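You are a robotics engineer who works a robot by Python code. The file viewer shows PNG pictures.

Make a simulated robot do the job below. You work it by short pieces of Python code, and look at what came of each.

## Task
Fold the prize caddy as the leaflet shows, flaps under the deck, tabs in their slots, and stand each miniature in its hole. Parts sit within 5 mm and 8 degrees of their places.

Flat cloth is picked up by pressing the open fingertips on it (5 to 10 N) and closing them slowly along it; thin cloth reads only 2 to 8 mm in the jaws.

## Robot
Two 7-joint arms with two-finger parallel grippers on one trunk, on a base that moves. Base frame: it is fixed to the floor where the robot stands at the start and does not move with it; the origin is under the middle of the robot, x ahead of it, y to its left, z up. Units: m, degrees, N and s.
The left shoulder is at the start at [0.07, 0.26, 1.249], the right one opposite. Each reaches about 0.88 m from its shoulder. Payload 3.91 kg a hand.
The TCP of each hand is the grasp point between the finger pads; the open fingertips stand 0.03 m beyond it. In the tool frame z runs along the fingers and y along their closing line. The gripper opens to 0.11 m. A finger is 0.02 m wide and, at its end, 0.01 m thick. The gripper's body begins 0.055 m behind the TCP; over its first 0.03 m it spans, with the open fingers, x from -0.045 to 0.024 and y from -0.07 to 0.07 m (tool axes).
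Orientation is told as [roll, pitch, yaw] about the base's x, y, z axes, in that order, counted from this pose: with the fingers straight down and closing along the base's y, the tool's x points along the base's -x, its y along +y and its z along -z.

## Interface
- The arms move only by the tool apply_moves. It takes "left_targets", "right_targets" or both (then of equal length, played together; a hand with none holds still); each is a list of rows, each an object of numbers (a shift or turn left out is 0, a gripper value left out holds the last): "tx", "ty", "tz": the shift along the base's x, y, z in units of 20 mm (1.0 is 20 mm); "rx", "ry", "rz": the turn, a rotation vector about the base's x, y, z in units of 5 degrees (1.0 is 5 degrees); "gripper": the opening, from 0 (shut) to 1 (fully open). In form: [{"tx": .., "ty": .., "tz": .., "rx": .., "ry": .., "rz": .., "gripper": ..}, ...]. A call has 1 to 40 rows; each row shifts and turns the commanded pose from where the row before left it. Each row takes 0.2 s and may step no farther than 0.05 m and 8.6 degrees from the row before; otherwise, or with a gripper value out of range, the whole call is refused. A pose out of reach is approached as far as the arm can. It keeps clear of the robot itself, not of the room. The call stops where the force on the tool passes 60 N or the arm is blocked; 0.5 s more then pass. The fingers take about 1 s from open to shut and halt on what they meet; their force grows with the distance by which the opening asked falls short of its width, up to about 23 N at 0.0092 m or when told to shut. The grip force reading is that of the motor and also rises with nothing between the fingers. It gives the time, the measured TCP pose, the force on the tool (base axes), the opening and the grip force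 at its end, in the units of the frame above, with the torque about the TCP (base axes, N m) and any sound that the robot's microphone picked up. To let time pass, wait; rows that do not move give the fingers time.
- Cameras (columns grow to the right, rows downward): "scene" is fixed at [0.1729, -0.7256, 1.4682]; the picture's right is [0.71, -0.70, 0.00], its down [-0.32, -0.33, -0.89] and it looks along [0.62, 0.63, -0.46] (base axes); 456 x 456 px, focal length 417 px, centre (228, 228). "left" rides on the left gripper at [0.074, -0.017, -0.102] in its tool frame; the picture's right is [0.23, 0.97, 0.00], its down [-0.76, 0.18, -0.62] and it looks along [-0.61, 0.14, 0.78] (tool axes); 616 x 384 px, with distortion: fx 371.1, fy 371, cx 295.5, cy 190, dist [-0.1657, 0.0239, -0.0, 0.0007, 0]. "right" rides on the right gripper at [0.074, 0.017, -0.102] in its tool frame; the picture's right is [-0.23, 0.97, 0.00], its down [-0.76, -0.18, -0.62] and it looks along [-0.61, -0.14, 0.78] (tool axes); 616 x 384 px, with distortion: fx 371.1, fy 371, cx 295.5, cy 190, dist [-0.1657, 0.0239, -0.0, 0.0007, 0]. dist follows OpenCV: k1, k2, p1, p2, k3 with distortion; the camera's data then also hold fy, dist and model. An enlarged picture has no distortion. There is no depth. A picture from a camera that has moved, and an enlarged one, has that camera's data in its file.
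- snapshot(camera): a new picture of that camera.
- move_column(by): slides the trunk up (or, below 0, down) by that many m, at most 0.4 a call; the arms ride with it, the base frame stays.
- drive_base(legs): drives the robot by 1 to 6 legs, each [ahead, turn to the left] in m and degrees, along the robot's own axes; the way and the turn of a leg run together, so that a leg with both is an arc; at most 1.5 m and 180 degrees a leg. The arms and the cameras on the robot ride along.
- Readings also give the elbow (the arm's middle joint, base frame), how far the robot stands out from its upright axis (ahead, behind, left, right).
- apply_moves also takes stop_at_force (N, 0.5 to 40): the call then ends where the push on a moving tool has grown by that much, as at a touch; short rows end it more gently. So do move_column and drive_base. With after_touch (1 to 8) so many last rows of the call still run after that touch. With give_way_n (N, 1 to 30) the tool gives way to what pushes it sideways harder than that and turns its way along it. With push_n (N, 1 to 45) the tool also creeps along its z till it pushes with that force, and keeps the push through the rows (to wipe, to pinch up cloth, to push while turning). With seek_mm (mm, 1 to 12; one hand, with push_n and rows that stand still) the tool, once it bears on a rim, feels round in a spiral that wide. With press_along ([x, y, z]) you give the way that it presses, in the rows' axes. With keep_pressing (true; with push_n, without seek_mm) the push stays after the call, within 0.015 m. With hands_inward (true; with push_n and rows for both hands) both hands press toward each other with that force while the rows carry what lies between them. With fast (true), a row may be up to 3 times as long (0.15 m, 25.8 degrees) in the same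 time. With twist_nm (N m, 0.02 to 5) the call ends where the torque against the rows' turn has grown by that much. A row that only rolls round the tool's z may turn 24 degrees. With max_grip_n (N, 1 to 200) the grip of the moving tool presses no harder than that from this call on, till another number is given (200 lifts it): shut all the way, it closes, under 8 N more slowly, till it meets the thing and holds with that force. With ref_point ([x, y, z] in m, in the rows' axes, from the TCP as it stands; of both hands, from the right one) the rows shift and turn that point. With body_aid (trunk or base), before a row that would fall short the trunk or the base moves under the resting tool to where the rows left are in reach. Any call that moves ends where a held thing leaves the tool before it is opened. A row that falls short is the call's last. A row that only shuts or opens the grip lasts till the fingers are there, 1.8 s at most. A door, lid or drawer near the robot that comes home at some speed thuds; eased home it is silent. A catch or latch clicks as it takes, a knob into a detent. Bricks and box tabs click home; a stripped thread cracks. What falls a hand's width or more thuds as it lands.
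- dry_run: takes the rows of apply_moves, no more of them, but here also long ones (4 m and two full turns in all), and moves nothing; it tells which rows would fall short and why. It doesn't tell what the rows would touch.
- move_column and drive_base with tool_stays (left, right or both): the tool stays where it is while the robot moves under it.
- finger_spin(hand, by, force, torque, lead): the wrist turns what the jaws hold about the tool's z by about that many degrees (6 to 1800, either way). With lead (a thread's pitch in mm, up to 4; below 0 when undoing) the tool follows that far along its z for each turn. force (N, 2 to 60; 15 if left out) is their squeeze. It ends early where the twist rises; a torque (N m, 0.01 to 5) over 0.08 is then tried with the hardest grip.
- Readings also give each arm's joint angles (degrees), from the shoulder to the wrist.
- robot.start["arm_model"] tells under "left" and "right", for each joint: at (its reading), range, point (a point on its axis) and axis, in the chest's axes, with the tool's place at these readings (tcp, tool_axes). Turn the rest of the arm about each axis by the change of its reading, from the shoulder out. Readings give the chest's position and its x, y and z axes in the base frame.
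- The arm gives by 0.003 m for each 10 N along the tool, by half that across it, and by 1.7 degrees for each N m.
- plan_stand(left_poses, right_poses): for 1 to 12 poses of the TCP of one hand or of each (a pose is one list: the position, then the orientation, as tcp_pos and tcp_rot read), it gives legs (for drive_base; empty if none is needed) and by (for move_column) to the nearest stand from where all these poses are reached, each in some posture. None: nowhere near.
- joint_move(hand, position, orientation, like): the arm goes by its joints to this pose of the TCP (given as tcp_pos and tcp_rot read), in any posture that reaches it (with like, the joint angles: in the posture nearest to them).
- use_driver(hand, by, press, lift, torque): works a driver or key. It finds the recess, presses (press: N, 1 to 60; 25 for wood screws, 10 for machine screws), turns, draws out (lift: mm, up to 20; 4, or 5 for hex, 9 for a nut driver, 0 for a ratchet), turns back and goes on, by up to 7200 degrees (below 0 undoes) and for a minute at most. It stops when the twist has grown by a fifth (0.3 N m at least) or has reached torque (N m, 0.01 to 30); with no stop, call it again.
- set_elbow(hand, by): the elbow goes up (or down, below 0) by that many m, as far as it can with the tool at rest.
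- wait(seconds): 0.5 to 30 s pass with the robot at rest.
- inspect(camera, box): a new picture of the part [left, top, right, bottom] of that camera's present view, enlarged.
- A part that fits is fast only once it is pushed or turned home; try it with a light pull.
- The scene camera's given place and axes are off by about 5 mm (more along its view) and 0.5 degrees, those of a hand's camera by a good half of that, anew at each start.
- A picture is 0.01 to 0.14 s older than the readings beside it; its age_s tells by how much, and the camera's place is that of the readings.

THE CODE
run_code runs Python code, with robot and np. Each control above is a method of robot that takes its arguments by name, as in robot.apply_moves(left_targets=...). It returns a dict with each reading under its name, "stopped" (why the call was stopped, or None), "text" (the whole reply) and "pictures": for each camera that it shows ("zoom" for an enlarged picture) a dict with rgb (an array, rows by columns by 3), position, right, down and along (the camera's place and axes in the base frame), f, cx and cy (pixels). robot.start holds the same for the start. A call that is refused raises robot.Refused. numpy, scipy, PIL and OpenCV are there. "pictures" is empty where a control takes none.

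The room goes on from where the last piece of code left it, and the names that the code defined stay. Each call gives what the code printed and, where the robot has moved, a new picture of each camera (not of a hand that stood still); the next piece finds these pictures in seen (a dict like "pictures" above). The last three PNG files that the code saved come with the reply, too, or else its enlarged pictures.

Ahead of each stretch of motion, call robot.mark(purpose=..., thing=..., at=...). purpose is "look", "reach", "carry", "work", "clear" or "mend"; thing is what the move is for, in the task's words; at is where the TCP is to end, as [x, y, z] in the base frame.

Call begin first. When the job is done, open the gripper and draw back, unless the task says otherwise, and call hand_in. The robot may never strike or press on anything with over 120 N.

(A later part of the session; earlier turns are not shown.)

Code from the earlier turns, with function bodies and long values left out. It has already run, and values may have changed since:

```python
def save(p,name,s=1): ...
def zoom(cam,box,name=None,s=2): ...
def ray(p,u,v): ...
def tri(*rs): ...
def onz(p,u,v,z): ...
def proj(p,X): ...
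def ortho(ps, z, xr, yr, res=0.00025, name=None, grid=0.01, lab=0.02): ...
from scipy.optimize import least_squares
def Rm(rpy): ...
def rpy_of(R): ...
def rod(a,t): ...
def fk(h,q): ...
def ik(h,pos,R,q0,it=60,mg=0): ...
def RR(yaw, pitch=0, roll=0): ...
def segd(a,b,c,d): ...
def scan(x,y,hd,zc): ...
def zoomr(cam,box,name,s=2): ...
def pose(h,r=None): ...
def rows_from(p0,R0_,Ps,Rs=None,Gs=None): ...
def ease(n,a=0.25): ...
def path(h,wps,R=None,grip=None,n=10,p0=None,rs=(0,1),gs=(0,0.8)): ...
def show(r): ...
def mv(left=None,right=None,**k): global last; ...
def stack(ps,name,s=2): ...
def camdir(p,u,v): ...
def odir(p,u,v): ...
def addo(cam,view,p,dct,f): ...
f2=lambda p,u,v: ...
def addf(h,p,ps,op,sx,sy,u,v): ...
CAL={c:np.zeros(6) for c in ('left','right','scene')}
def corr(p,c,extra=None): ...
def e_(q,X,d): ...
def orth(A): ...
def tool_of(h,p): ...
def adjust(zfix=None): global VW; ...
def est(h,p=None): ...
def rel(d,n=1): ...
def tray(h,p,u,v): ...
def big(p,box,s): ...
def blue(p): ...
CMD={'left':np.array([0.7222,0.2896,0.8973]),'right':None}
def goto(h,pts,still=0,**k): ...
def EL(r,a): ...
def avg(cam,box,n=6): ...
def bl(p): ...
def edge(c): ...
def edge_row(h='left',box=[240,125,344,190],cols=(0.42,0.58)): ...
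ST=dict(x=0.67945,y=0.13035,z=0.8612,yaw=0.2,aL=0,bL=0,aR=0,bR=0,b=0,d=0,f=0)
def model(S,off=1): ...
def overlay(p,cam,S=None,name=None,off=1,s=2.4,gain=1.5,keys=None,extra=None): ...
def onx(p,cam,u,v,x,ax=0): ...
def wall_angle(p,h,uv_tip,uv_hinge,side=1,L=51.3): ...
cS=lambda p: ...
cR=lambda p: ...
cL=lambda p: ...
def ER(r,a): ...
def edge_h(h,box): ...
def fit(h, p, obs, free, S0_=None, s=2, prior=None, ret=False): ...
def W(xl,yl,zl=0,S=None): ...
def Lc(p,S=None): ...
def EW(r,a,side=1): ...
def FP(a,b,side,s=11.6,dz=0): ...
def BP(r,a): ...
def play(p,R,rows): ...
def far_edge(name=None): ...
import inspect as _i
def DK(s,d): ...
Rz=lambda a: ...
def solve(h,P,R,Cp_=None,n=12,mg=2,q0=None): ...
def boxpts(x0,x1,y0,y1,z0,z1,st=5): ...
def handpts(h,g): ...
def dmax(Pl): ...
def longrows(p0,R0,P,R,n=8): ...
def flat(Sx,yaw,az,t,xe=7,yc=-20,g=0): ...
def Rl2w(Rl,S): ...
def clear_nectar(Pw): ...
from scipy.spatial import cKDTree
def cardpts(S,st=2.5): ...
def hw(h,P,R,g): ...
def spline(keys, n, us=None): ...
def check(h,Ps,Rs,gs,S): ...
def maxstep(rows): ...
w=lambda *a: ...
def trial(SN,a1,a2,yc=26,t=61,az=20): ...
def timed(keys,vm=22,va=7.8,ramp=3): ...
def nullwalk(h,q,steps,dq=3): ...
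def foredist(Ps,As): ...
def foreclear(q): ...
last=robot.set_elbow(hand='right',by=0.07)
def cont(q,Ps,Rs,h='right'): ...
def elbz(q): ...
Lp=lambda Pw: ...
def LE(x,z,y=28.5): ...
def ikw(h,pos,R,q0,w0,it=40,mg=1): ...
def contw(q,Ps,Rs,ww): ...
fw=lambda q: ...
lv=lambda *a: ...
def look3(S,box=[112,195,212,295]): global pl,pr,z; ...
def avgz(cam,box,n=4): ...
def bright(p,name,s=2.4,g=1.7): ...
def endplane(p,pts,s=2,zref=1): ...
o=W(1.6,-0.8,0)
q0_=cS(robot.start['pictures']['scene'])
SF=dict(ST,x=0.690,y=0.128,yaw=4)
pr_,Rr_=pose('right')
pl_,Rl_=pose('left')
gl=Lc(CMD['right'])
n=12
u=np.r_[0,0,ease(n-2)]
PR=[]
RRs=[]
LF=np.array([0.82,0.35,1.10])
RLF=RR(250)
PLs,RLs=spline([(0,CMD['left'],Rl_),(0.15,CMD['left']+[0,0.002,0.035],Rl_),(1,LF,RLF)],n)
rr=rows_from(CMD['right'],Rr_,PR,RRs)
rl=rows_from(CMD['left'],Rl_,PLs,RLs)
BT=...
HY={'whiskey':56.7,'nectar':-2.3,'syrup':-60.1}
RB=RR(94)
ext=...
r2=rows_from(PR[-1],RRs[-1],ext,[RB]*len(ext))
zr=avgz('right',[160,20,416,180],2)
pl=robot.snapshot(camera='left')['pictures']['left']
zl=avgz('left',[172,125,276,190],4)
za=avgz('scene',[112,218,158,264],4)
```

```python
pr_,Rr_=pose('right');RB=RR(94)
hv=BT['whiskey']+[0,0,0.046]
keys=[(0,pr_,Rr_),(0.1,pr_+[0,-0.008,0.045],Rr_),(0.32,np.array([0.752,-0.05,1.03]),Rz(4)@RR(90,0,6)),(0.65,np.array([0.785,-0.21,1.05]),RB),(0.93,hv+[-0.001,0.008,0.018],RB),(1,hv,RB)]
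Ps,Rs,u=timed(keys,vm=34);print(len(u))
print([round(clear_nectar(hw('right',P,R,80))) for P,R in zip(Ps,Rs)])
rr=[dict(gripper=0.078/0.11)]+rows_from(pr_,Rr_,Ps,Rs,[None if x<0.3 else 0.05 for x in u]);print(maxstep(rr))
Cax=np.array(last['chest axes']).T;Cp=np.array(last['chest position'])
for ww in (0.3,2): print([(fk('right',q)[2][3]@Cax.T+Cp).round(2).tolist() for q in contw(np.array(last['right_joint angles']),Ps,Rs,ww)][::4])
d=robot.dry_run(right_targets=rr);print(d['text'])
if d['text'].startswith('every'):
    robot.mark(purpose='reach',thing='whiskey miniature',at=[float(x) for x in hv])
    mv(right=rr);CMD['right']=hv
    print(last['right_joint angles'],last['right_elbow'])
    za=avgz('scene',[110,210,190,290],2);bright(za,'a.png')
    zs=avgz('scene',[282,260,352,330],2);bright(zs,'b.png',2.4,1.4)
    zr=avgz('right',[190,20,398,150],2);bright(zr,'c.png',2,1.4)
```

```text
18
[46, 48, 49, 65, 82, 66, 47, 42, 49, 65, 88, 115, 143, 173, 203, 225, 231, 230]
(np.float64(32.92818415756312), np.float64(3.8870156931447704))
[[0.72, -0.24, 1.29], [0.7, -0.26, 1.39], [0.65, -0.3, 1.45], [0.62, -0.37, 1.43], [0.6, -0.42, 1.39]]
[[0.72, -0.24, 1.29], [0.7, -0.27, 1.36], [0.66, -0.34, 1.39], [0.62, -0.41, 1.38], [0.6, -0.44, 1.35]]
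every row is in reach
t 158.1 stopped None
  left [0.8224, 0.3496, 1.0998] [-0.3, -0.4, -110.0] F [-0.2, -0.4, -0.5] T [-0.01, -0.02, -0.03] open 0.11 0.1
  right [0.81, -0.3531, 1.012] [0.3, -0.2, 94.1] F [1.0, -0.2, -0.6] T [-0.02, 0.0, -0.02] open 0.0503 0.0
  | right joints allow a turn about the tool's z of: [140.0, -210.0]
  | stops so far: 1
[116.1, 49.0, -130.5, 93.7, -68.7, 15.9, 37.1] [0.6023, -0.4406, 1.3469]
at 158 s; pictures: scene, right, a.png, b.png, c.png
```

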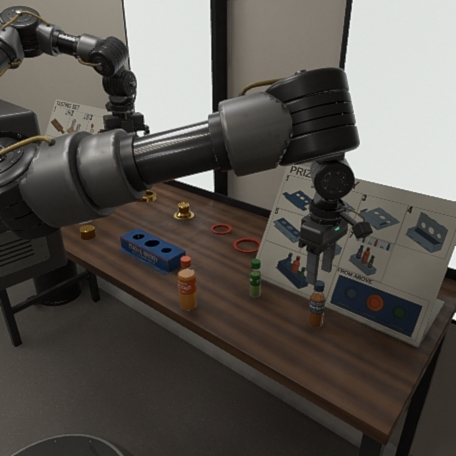

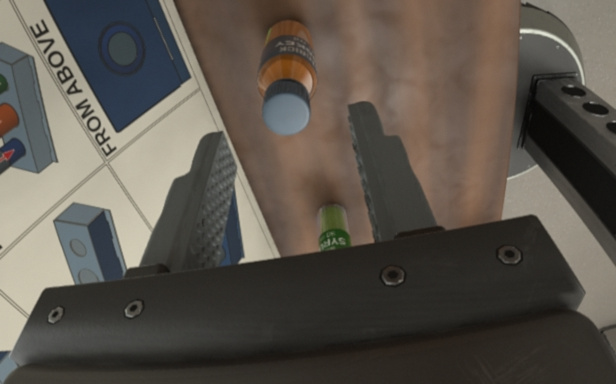

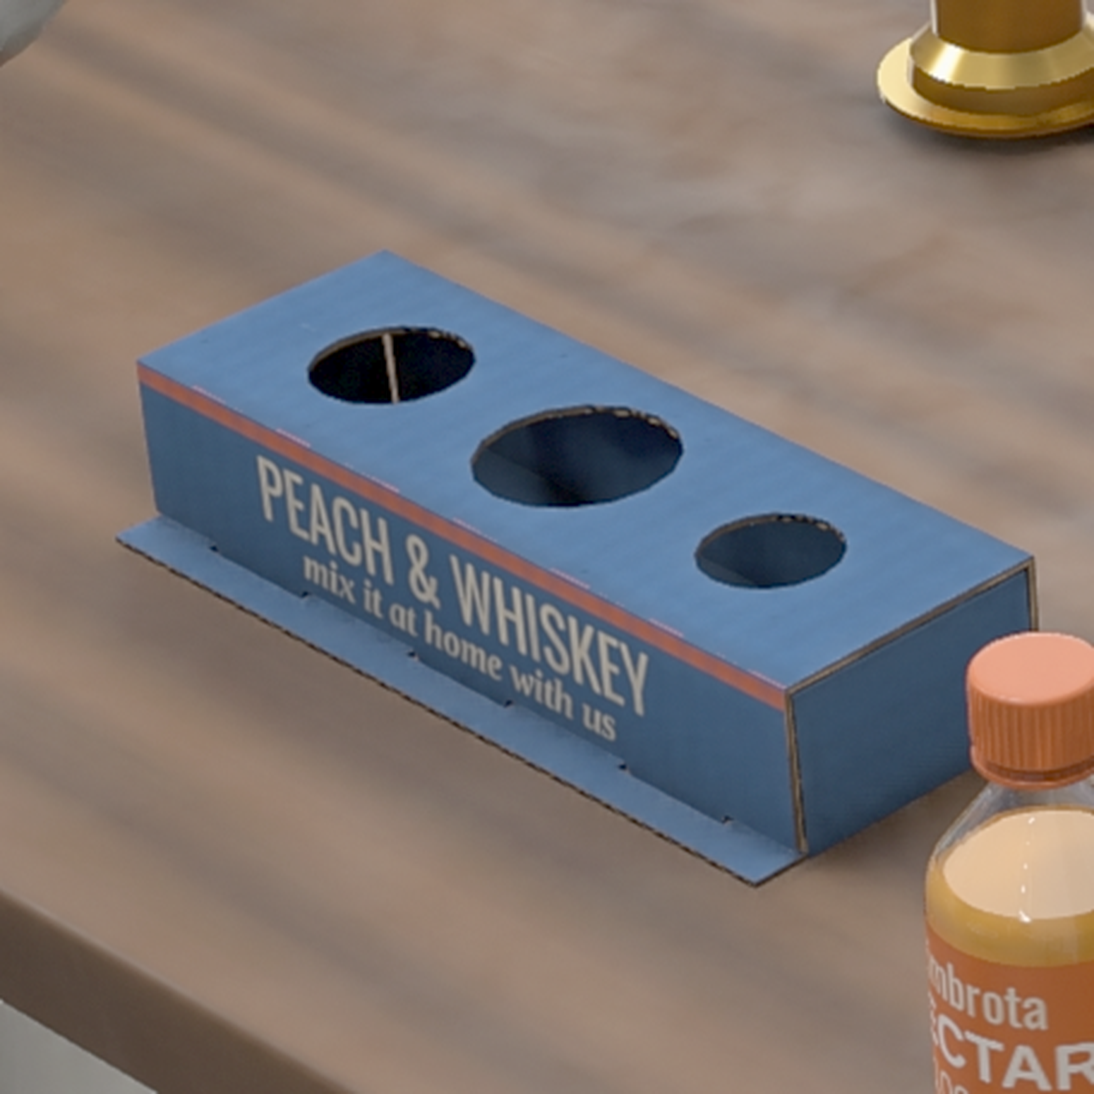

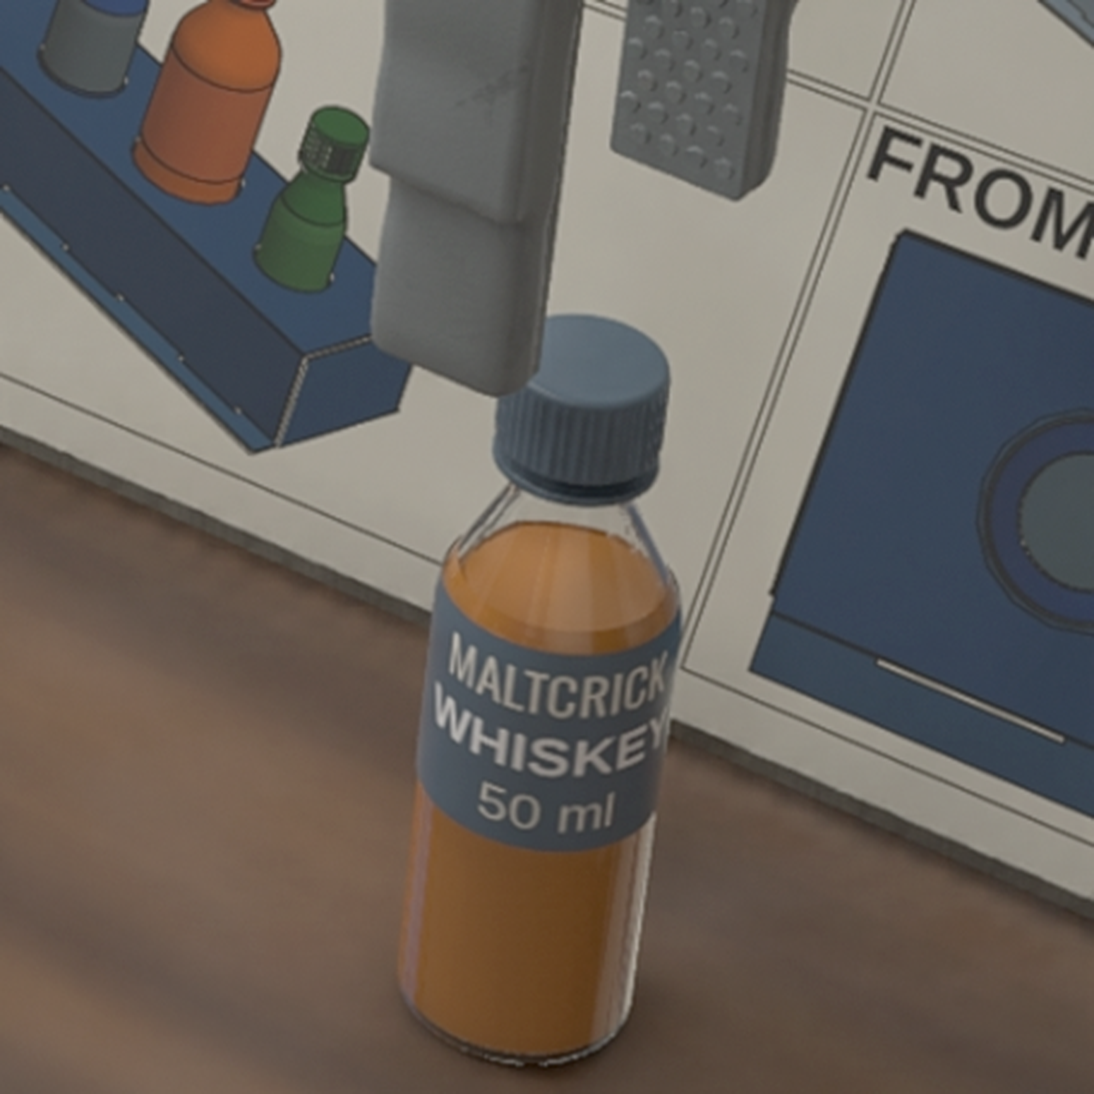

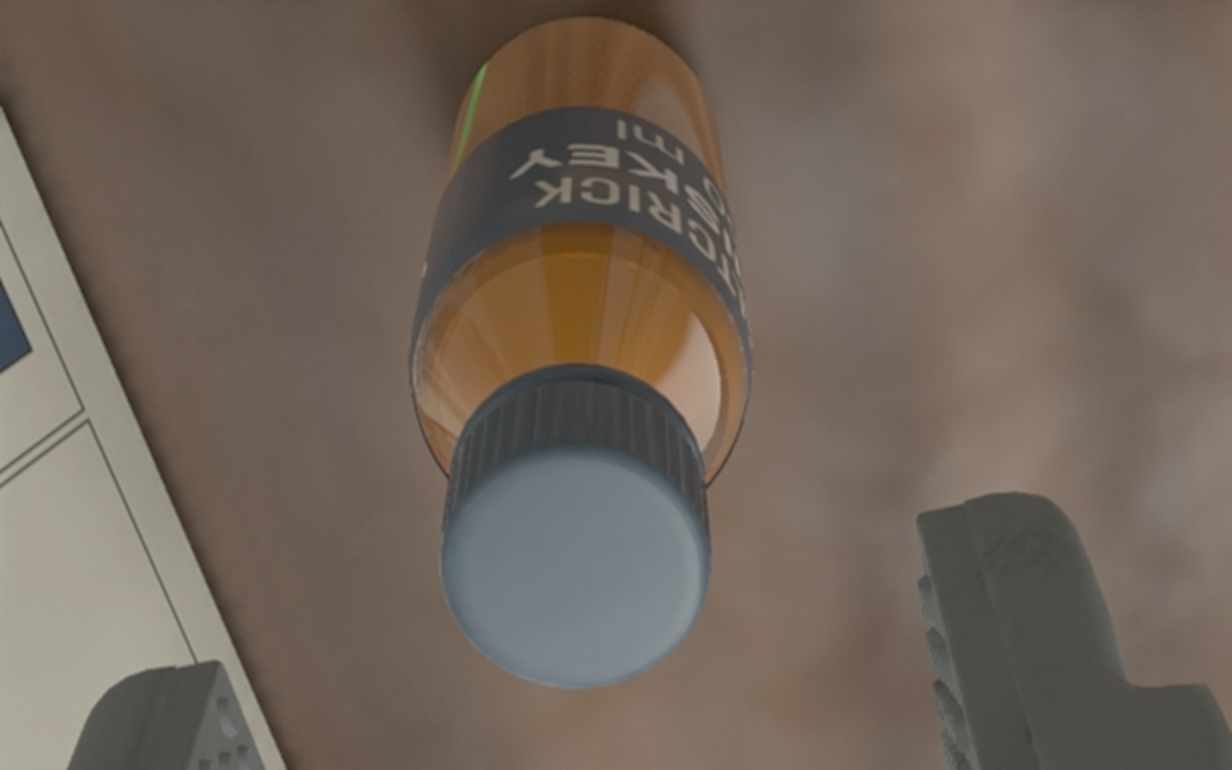

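```python
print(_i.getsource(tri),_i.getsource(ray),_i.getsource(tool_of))
def rayw(cam,p,u,v,s):
    q=corr(p,CAL[cam]);d=ray(q,u/s,v/s);d=d[1] if isinstance(d,tuple) else d;return np.array(q['position']),d/np.linalg.norm(d)
def tri2(rs):
    A=sum(np.eye(3)-np.outer(d,d) for o,d in rs);b=sum((np.eye(3)-np.outer(d,d))@o for o,d in rs);X=np.linalg.solve(A,b)
    return X,[round(1000*np.linalg.norm(np.cross(X-o,d)),2) for o,d in rs]
X,e=tri2([rayw('right',zr,576,568,2),rayw('scene',zs,584,360,2.4)]);print(X,e)
t,R=tool_of('right',zr);print(t,R.T@(X-t)*1000)
for cam,p,uvs,s in (('right',zr,[(441,560),(711,560),(428,260),(741,270)],2),('scene',zs,[(417,780),(657,800),(399,960),(637,970)],2.4)):
    for u,v in uvs:
        o,d=rayw(cam,p,u,v,s);n_=np.cross(d,[0,0,1.]);n_/=np.linalg.norm(n_);print(cam,round(1000*(X-o)@n_,2),end='; ')
print()
S3,_=fit('scene',za,[('base',0,1,755,882),('base',1,1,117,538),('deck',0,-1,1030,556),('deck',1,-1,788,688),('deck',2,-1,139,360),('deck',3,-1,383,250)],['x','y','yaw'],ST,2.4)
overlay(za,'scene',S3,'a.png',off=-1,keys=('deck','hole'))
```

```text
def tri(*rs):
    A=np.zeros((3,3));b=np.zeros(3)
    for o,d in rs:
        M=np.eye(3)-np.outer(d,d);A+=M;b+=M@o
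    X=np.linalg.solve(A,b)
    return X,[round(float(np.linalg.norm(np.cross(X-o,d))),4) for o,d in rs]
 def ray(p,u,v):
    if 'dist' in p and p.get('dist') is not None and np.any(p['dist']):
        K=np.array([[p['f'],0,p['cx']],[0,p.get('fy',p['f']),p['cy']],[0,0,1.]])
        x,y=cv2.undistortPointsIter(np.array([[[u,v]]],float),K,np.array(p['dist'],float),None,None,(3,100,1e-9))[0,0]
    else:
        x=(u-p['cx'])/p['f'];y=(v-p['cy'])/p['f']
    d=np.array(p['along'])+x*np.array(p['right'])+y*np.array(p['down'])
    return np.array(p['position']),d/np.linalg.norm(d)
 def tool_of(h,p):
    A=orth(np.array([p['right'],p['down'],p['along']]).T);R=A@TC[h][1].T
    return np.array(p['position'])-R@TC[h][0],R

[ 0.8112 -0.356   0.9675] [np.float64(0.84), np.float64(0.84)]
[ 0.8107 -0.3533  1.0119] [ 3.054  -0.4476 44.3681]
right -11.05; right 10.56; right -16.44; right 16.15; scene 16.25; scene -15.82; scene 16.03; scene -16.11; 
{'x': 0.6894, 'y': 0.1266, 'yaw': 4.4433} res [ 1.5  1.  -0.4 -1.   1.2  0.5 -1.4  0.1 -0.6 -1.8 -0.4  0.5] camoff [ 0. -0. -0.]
at 158 s; pictures: a.png
```

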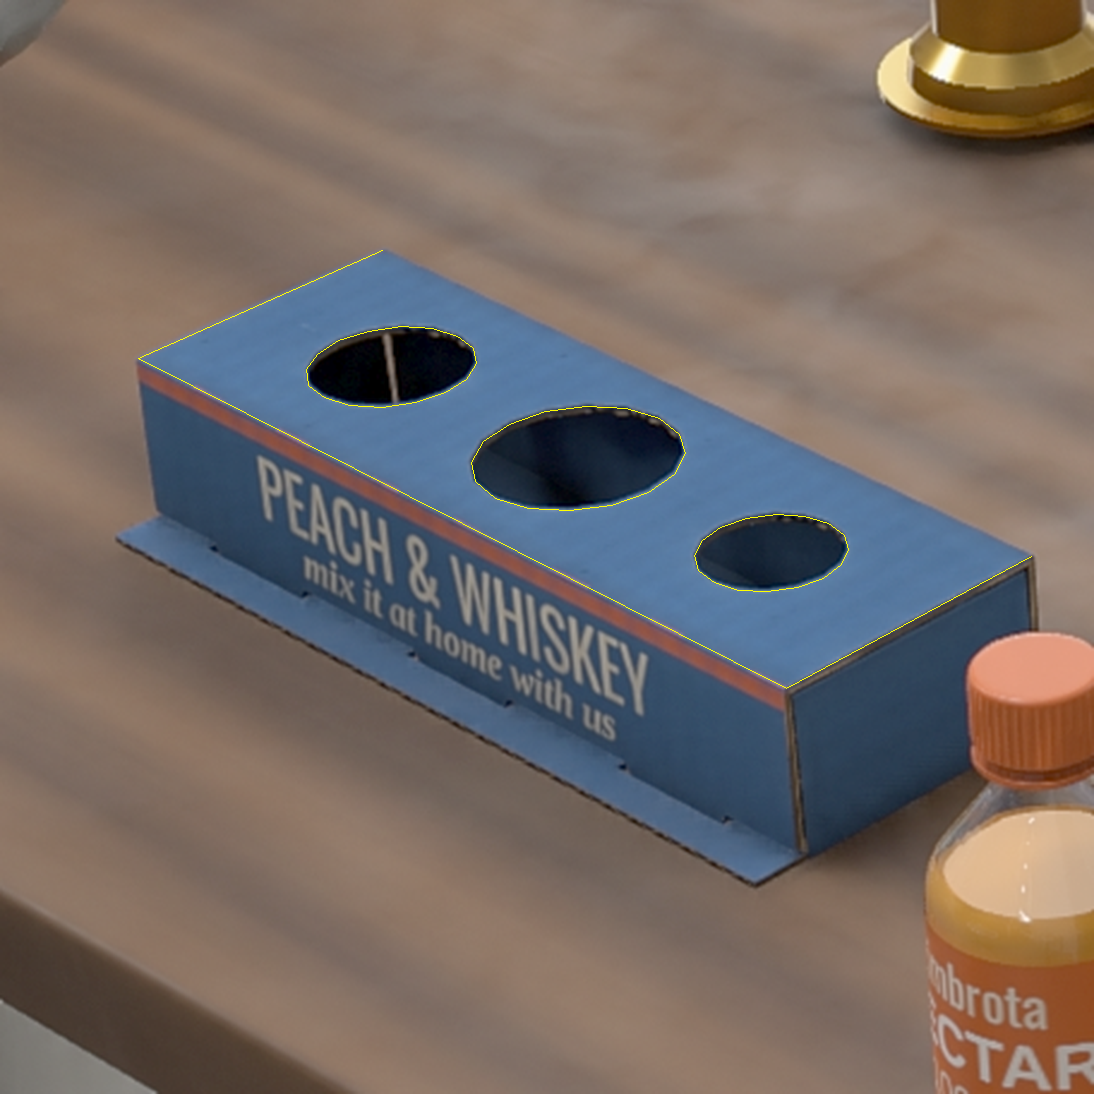

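```python
ST.update({k:S3[k] for k in ('x','y','yaw')});BT['whiskey']=X
pr_,Rr_=pose('right');g=X+[0,0,0.0155];g[0]-=0.0003
Ps,Rs=spline([(0,t,Rr_),(0.5,g+[0,0,0.014],RB),(1,g,RB)],4)
robot.mark(purpose='reach',thing='whiskey miniature',at=[float(x) for x in g])
mv(right=rows_from(t,Rr_,Ps,Rs,[None,0.04,0.034,None])+[dict(gripper=0.0)],max_grip_n=20);CMD['right']=g
zs=avgz('scene',[282,260,352,330],2);bright(zs,'b.png',2.4,1.4)
zr=avgz('right',[190,30,398,190],2);bright(zr,'c.png',2,1.4)
```

```text
t 160.0 stopped None
  left [0.8224, 0.3496, 1.0999] [-0.3, -0.4, -110.0] F [0.5, 0.8, -0.1] T [-0.01, -0.01, -0.02] open 0.11 0.1
  right [0.8114, -0.3577, 0.9834] [-0.1, -0.1, 93.5] F [0.4, 0.1, 1.4] T [0.06, 0.04, -0.01] open 0.0205 18.2
  | right joints allow a turn about the tool's z of: [140.0, -210.0]
  | stops so far: 1
at 160 s; pictures: scene, right, b.png, c.png
```

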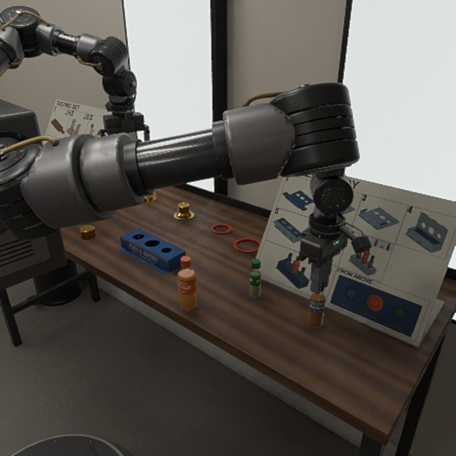

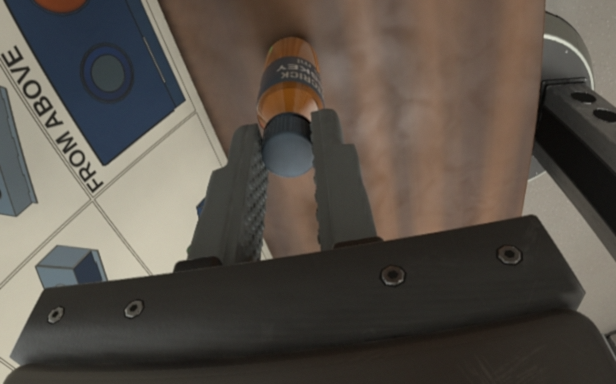

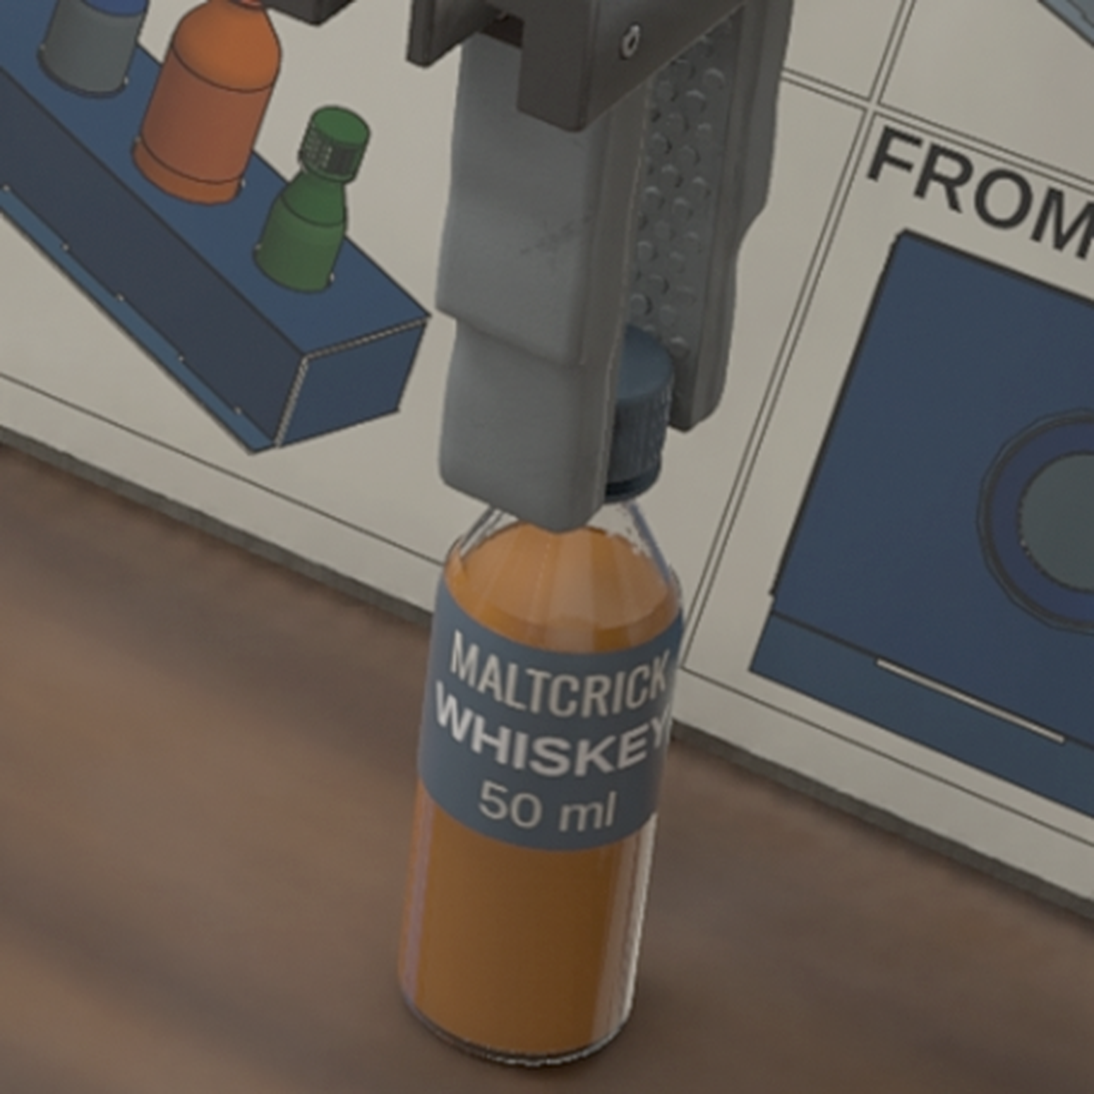

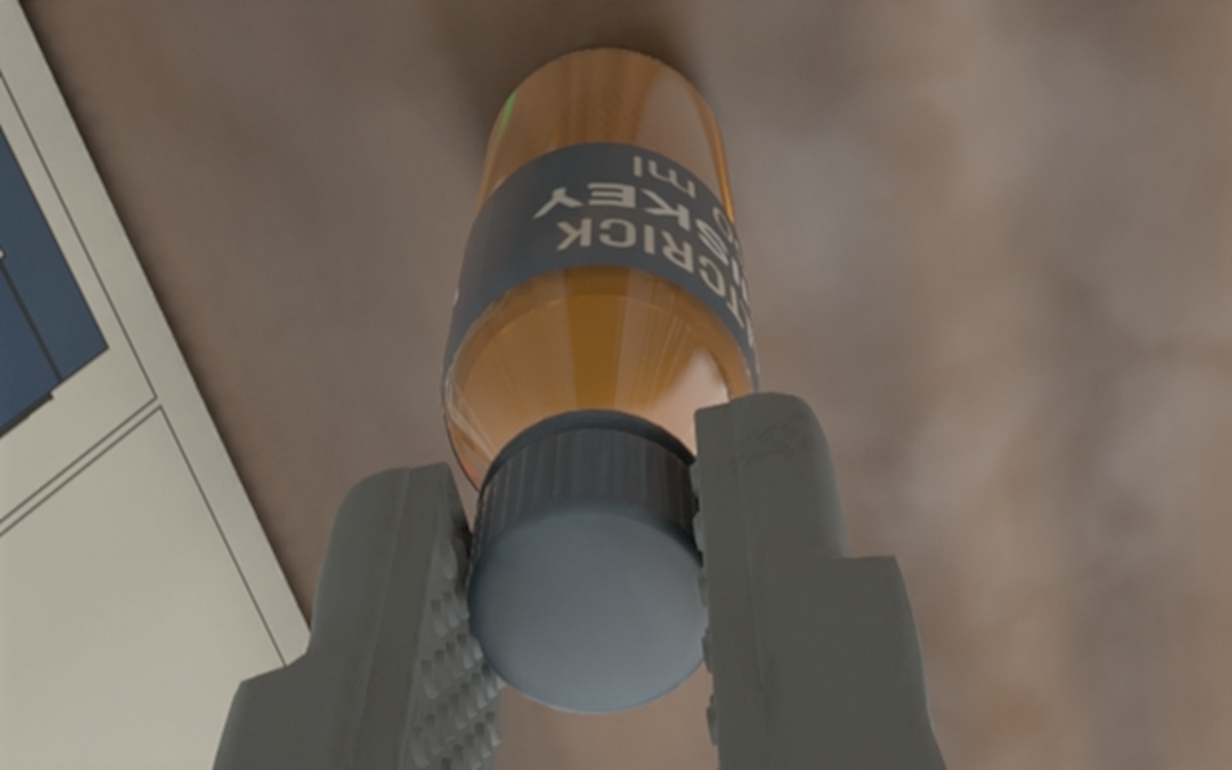

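```python
def hole(k,z=0.900):
    h=W(43.1,HY[k]+0.2,0);h[2]=z;return h
pr_,Rr_=pose('right');g=CMD['right'];hv=hole('whiskey',g[2]+0.047)
keys=[(0,g,RB),(0.06,g+[-0.001,0.001,0.035],RB),(0.36,np.array([0.748,-0.195,1.095]),RB),(0.75,np.array([0.732,0.07,1.08]),RB),(0.96,hv+[0,-0.004,0.016],RB),(1,hv,RB)]
Ps,Rs,u=timed(keys,vm=36,ramp=4);print(len(u))
rr=rows_from(g,RB,Ps,Rs);print(maxstep(rr))
for ww in (0.3,2): c=contw(np.array(last['right_joint angles']),Ps,Rs,ww);print([(fk('right',q)[2][3]@Cax.T+Cp).round(2).tolist() for q in c][::4],c[-1].round(0))
pl_,Rl_=pose('left');print('left',1000*cKDTree(hw('left',pl_,Rl_,110)).query(hw('right',hv,RB,22))[0].min())
d=robot.dry_run(right_targets=rr+rel([0,0,-0.045]));print(d['text'])
```

```text
22
(np.float64(35.29395769083877), np.float64(0.0))
[[0.6, -0.44, 1.34], [0.59, -0.43, 1.39], [0.63, -0.38, 1.4], [0.69, -0.27, 1.4], [0.71, -0.14, 1.38], [0.7, -0.05, 1.35]] [ 106.  -15. -103.   86.  -74.   17.   97.]
[[0.6, -0.44, 1.34], [0.59, -0.44, 1.38], [0.62, -0.38, 1.42], [0.67, -0.26, 1.43], [0.69, -0.13, 1.42], [0.68, -0.04, 1.39]] [ 114.  -17. -113.   89.  -60.   24.  102.]
left 88.01512862652139
every row is in reach
at 160 s; pictures: scene
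```

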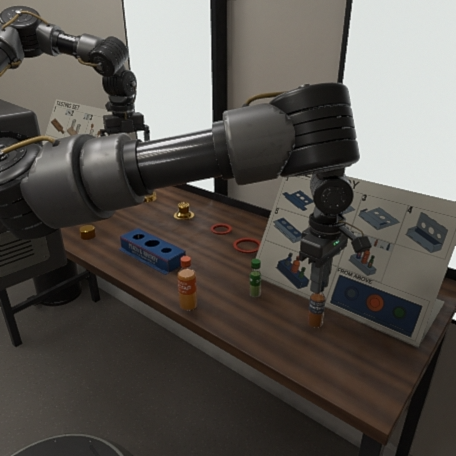

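```python
robot.mark(purpose='carry',thing='whiskey miniature',at=[float(x) for x in hole('whiskey',g[2]+0.002)])
mv(right=rr);CMD['right']=hv;print(hv,last['right_joint angles'])
zs=avgz('scene',[115,190,175,250],3);bright(zs,'a.png',2.4,1.5)
zr=avgz('right',[230,10,358,90],3);bright(zr,'b.png',2,1.5)
zl=avgz('left',[175,160,287,230],3);bright(zl,'c.png',2,1.5)
```

```text
t 164.8 stopped None
  left [0.8225, 0.3498, 1.0998] [-0.3, -0.4, -110.0] F [0.0, -0.3, -0.2] T [0.01, 0.01, 0.03] open 0.11 0.1
  right [0.7278, 0.1866, 1.0322] [-0.2, 0.0, 93.5] F [-0.7, -0.3, 0.1] T [-0.03, 0.01, 0.02] open 0.0205 18.0
  | right joints allow a turn about the tool's z of: [70.0, -110.0]
  | stops so far: 1
[0.728  0.1867 1.03  ] [111.9, -16.0, -109.5, 87.8, -65.0, 21.9, 100.9]
at 165 s; pictures: scene, right, a.png, b.png, c.png
```

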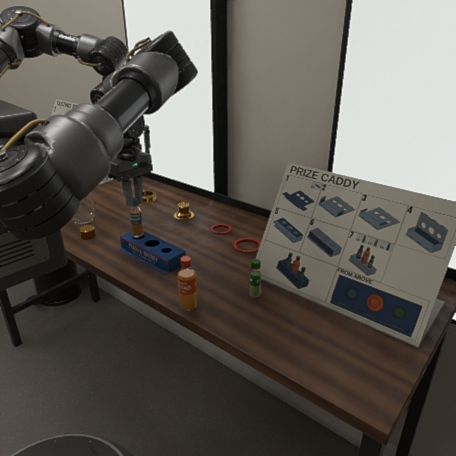

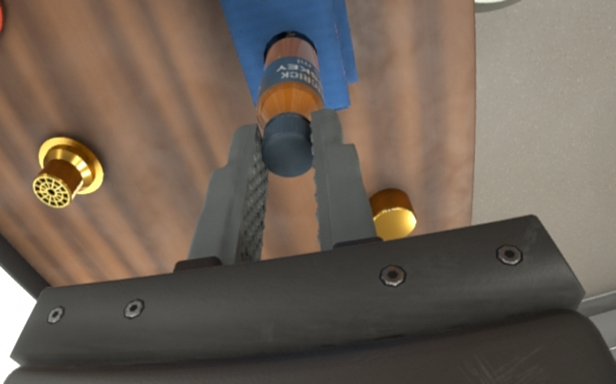

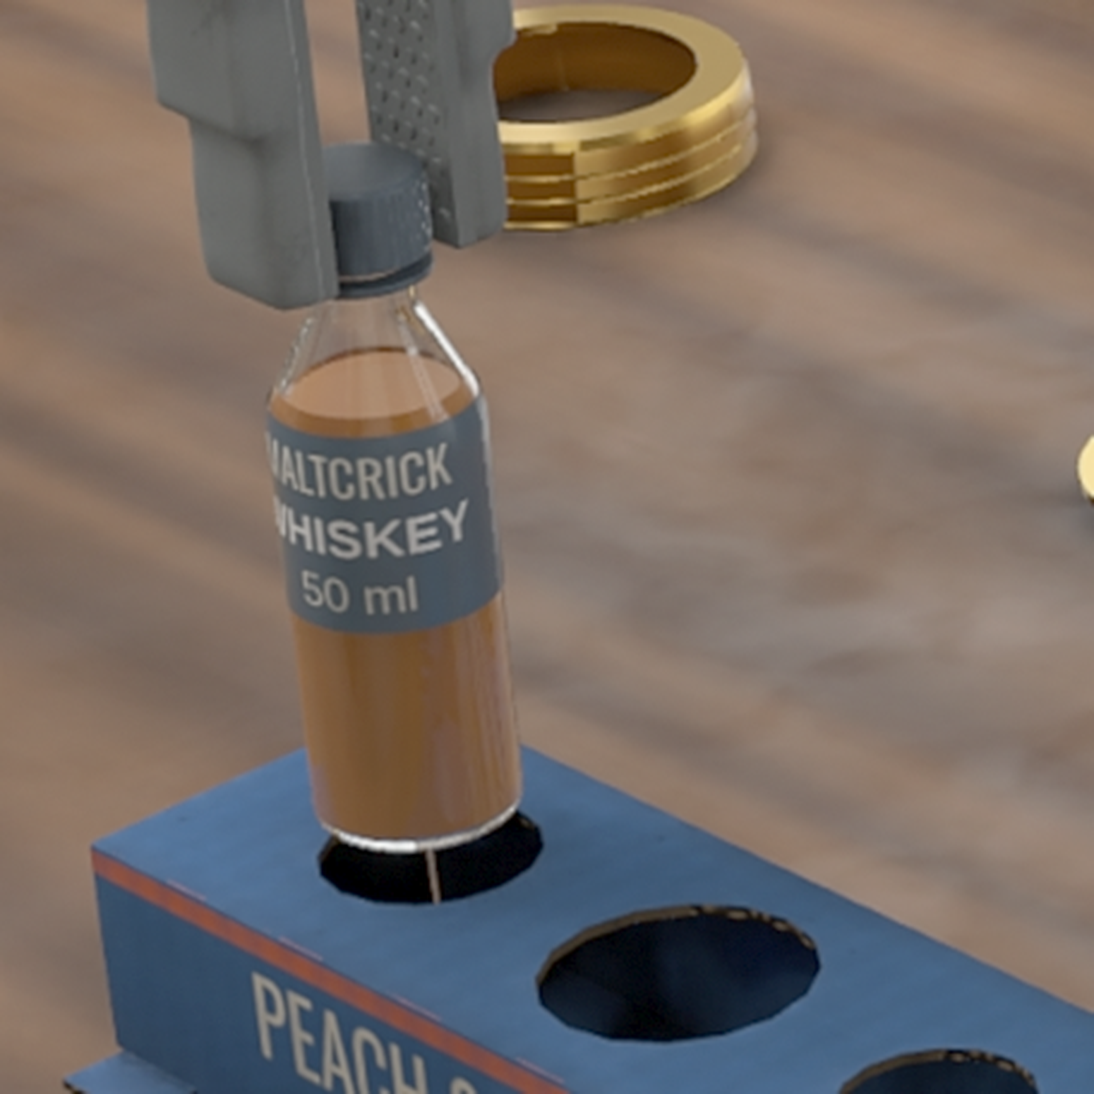

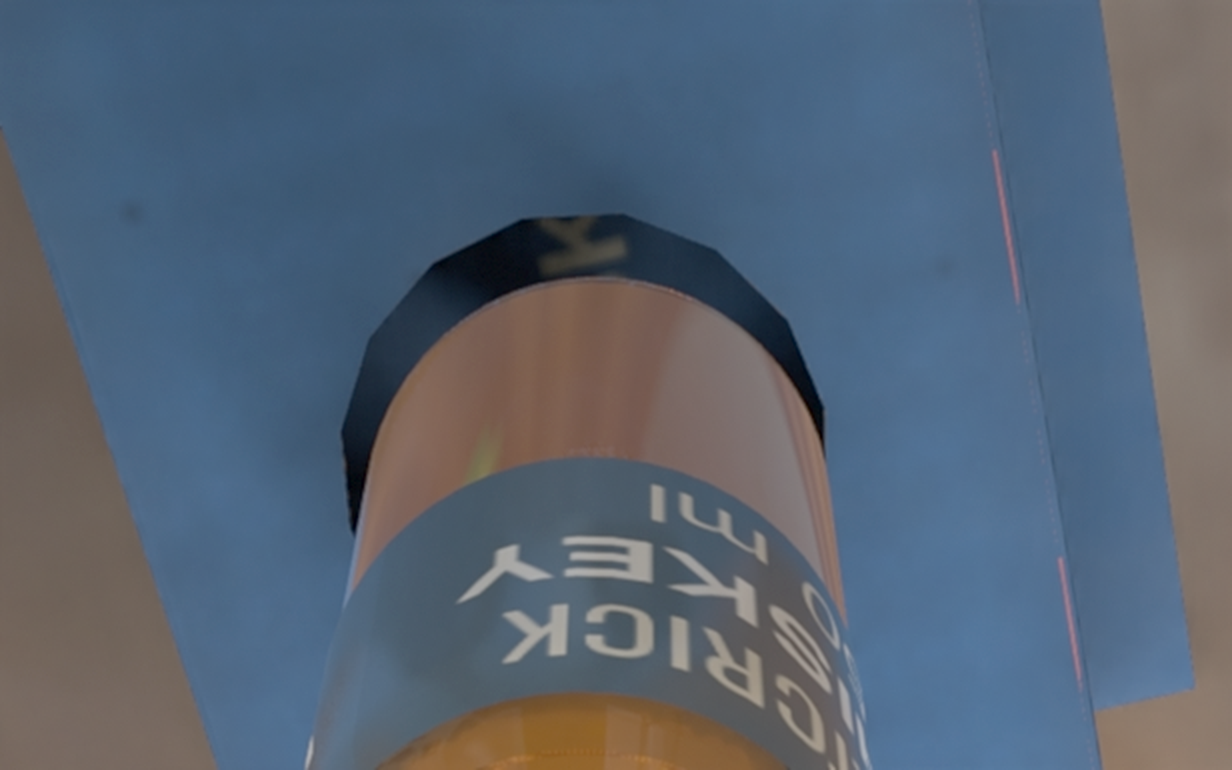

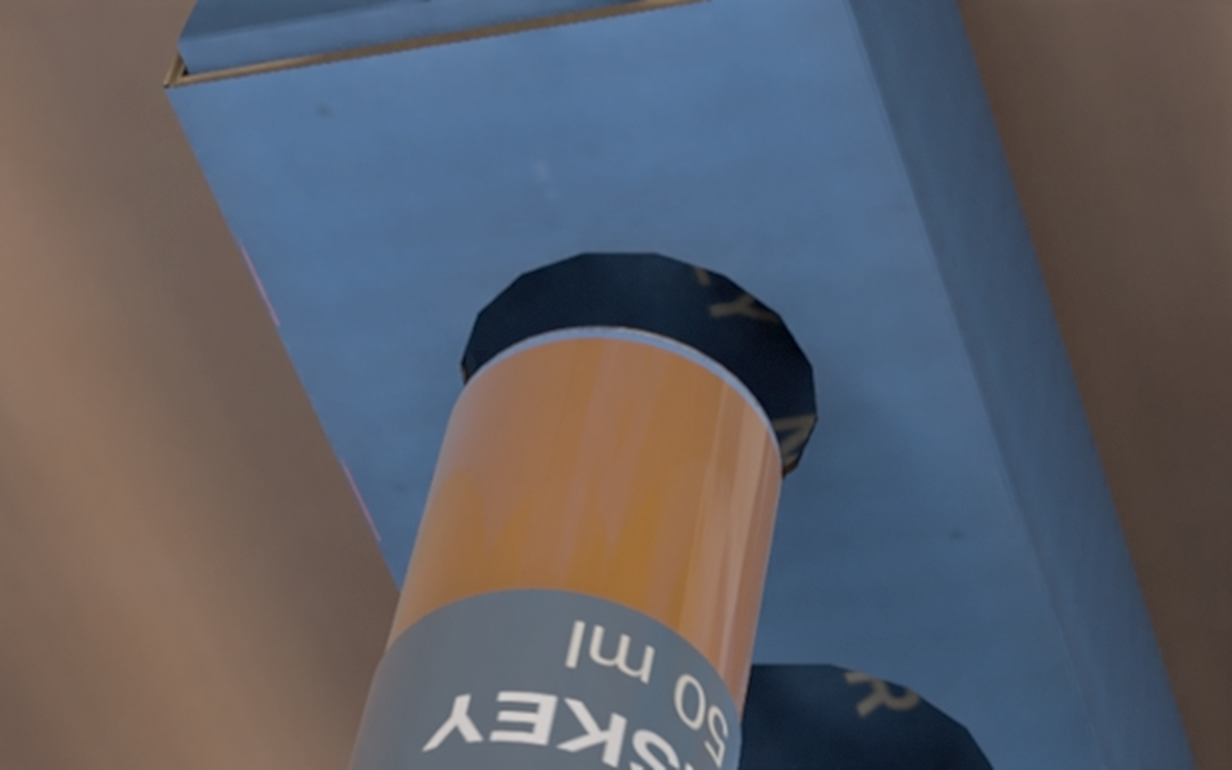

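```python
def offs(data,rb):
    R_={c:([rayw(c,p,u,v,s) for u,v in H_],[rayw(c,p,u,v,s) for u,v in B_]) for c,p,s,H_,B_ in data};cs=list(R_)
    def at(rs,z): return np.array([(o+d*(z-o[2])/d[2])[:2]*1000 for o,d in rs])
    def res(x):
        r=[]
        for i,c in enumerate(cs):
            hc=x[4+2*i:6+2*i];w=0.5 if c=='scene' else 1
            r+=list(w*(np.linalg.norm(at(R_[c][0],0.9)-hc,axis=1)-x[3]))+list(w*(np.linalg.norm(at(R_[c][1],0.9+x[2]/1000)-hc-x[:2],axis=1)-rb))
        return r
    x0=np.r_[0,0,9,rb+1.3,np.tile(np.array(last['right_tcp_pos'][:2])*1000,len(cs))]
    s=least_squares(res,x0);print('bottle-hole dx,dy',s.x[:2].round(2),'height',s.x[2].round(1),'hole r',s.x[3].round(2),'rms',np.sqrt(np.mean(s.fun**2)).round(2),'centres',s.x[4:].round(1));return s.x
xo=offs([('right',zr,2,[(342,433),(370,338),(433,263),(523,218),(623,213),(716,249),(787,319),(824,410)],[(380,425),(420,358),(480,307),(540,283),(600,277),(670,289),(735,325),(790,383),(820,440)]),
('left',zl,2,[(461,365),(477,315),(520,274),(584,252),(656,253),(724,274),(779,315),(812,365),(817,417),(798,464)],[(465,385),(500,352),(550,332),(600,326),(660,335),(720,365),(762,408),(781,455)]),
('scene',zs,2.4,[(318,868),(345,893),(410,904),(475,894),(525,868),(543,843)],[(314,805),(330,832),(400,852),(470,842),(510,818),(522,790)])],15.9)
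```

```text
bottle-hole dx,dy [-0.97 -0.09] height 9.1 hole r 17.52 rms 0.17 centres [727.6 188.7 727.7 188.2 728.3 187.5]
at 165 s; pictures: none, as the robot has not moved
```

```python
def lower(x,k):
    p=CMD['right'];c=np.array([-x[0],-x[1],0])/1000;H_=x[2]+38+0.8
    zs_=[1.5,4.5]+list(np.linspace(8.5,H_-3.5,9))+[H_-1.3,H_]
    pts=[p+c*(0.7 if i==0 else 1)-[0,0,z_/1000] for i,z_ in enumerate(zs_)]
    robot.mark(purpose='carry',thing=k+' miniature',at=[float(v) for v in pts[-1]])
    goto('right',pts,still=2,stop_at_force=4);print(pts[-1])
lower(xo,'whiskey')
zs=avgz('scene',[108,200,188,280],2);bright(zs,'a.png',2.4,1.5)
zl=avgz('left',[175,160,287,230],2);bright(zl,'c.png',2,1.5)
```

```text
t 168.0 stopped stopped in row 13 (right hand): the force on the tool changed by as much as was asked; the commanded pose now lies on the row's line, as far along as the tool got
  left [0.8223, 0.3498, 1.0998] [-0.3, -0.4, -110.0] F [-0.2, -0.2, -0.2] T [0.02, 0.0, 0.0] open 0.11 0.0
  right [0.7296, 0.187, 0.987] [-0.1, 0.0, 93.5] F [-0.9, -0.5, 0.3] T [-0.01, -0.01, 0.02] open 0.0205 18.1
  | right joints allow a turn about the tool's z of: [80.0, -100.0]
  | stops so far: 1
  | stopped in row 13 (right hand): the force on the tool changed by as much as was asked; the commanded pose now lies on the row's line, as far along as the tool got
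[0.7289 0.1867 0.9821]
at 168 s; pictures: scene, right, a.png, c.png
```

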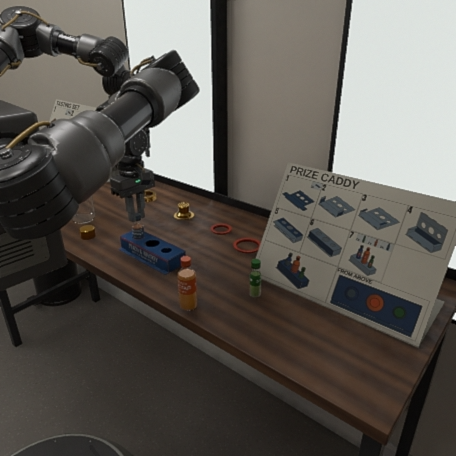

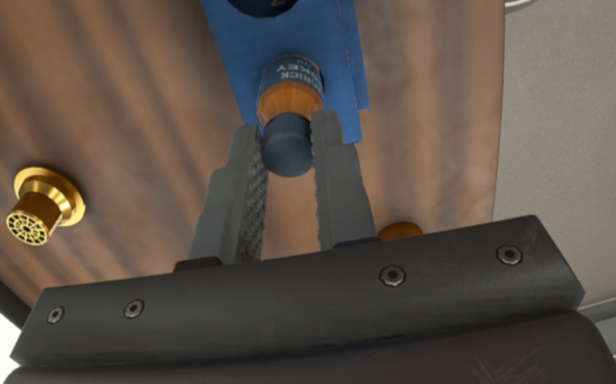

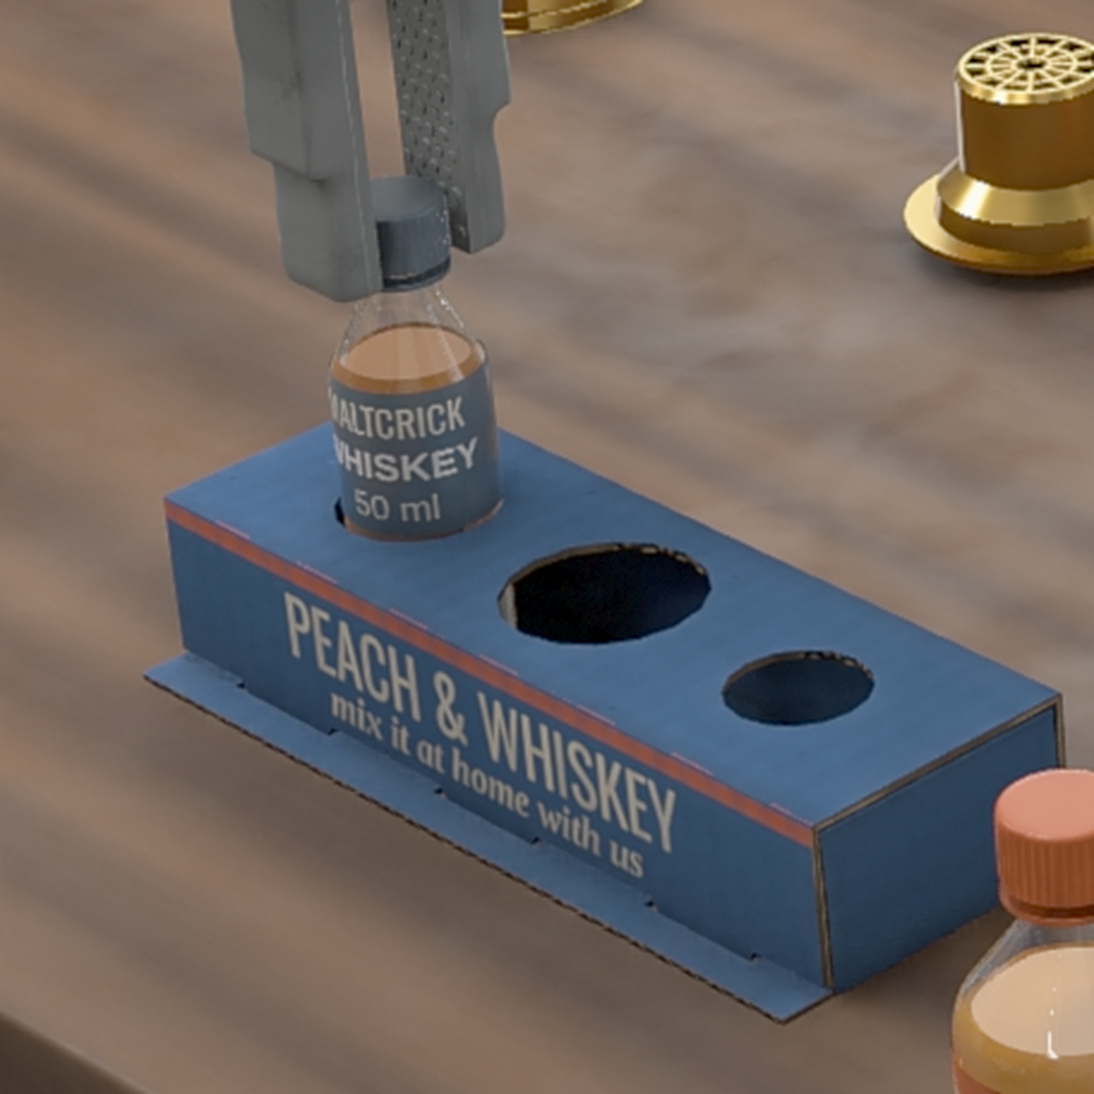

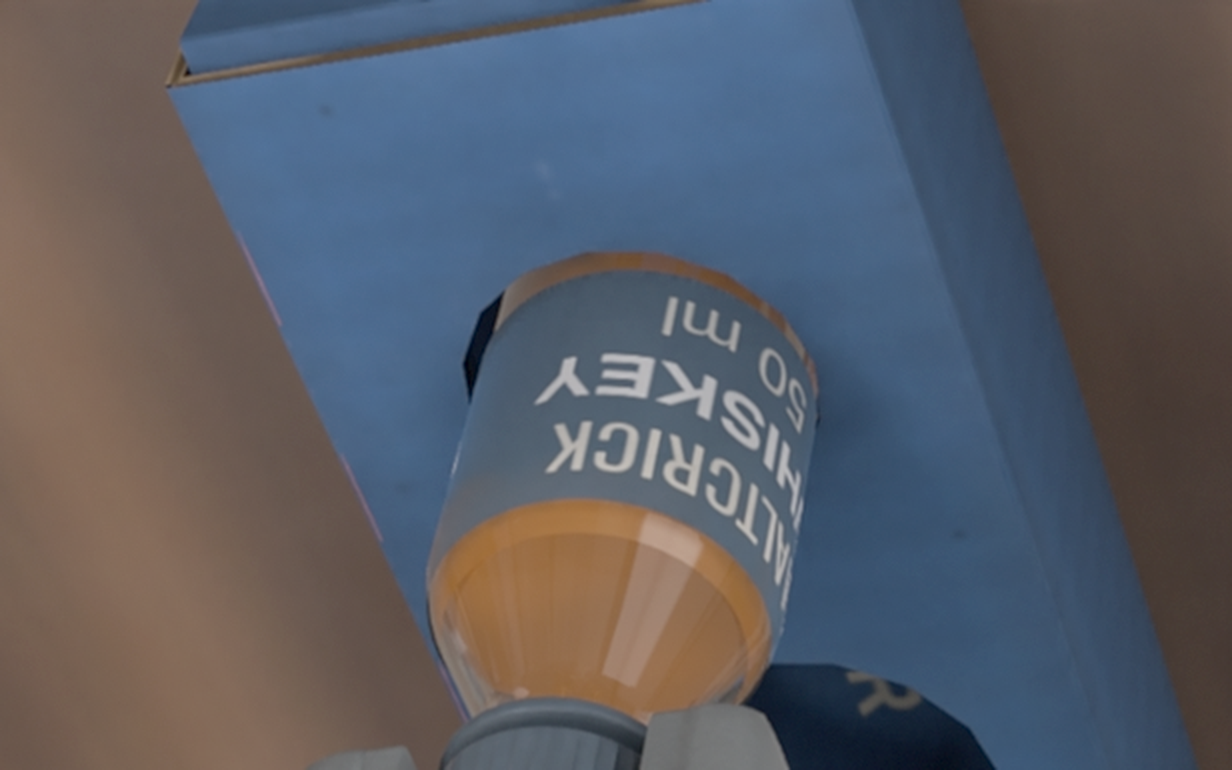

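```python
def toBottle(k,zmid):
    global zs,zr
    pr_,Rr_=pose('right');hv=BT[k]+[0,0,0.046];m=(pr_+hv)/2;m[2]=zmid;dirn=(hv-pr_)*[1,1,0];dirn/=np.linalg.norm(dirn)
    keys=[(0,pr_,Rr_),(0.09,pr_+[0,0,0.03]+0.002*dirn,Rr_),(0.5,m,RB),(0.94,hv+[0,0,0.014]-0.008*dirn,RB),(1,hv,RB)]
    Ps,Rs,u=timed(keys,vm=36)
    rr=[dict(gripper=0.05/0.11)]+rows_from(pr_,Rr_,Ps,Rs);print(len(rr),maxstep(rr))
    ez=min((fk('right',q)[2][3]@Cax.T+Cp)[2] for ww in (0.3,2) for q in contw(np.array(last['right_joint angles']),Ps,Rs,ww));print('lowest elbow',ez)
    d=robot.dry_run(right_targets=rr);print(d['text'])
    if d['text'].startswith('every') and ez>1.2:
        robot.mark(purpose='reach',thing=k+' miniature',at=[float(x) for x in hv])
        mv(right=rr);CMD['right']=hv;print(last['right_joint angles'],last['right_elbow'])
        c=proj(cS(seen['scene']),np.array([BT[k]-[0,0,0.04]]))[0];zs=avgz('scene',[int(c[0]-40),int(c[1]-40),int(c[0]+40),int(c[1]+40)],2);bright(zs,'b.png',2.4,1.4)
        zr=avgz('right',[190,20,398,150],2);bright(zr,'c.png',2,1.4)
toBottle('nectar',1.065)
za=avgz('scene',[108,200,188,280],2);bright(za,'a.png',2.4,1.5)
```

```text
15 (np.float64(32.9154183128922), np.float64(0.12966652319472283))
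lowest elbow 1.3459808375623274
every row is in reach
t 171.8 stopped None
  left [0.8227, 0.3496, 1.0999] [-0.3, -0.4, -110.0] F [-0.4, 0.5, -0.5] T [0.0, -0.01, 0.01] open 0.11 0.1
  right [0.6543, -0.1164, 1.0363] [-0.1, -0.1, 94.1] F [0.2, 0.0, 0.4] T [0.0, -0.03, 0.0] open 0.0506 0.1
  | right joints allow a turn about the tool's z of: [70.0, -270.0]
  | stops so far: 1
[115.1, 30.2, -111.6, 140.3, -68.2, 7.3, 102.9] [0.6673, -0.3411, 1.3838]
at 172 s; pictures: scene, right, b.png, c.png, a.png
```

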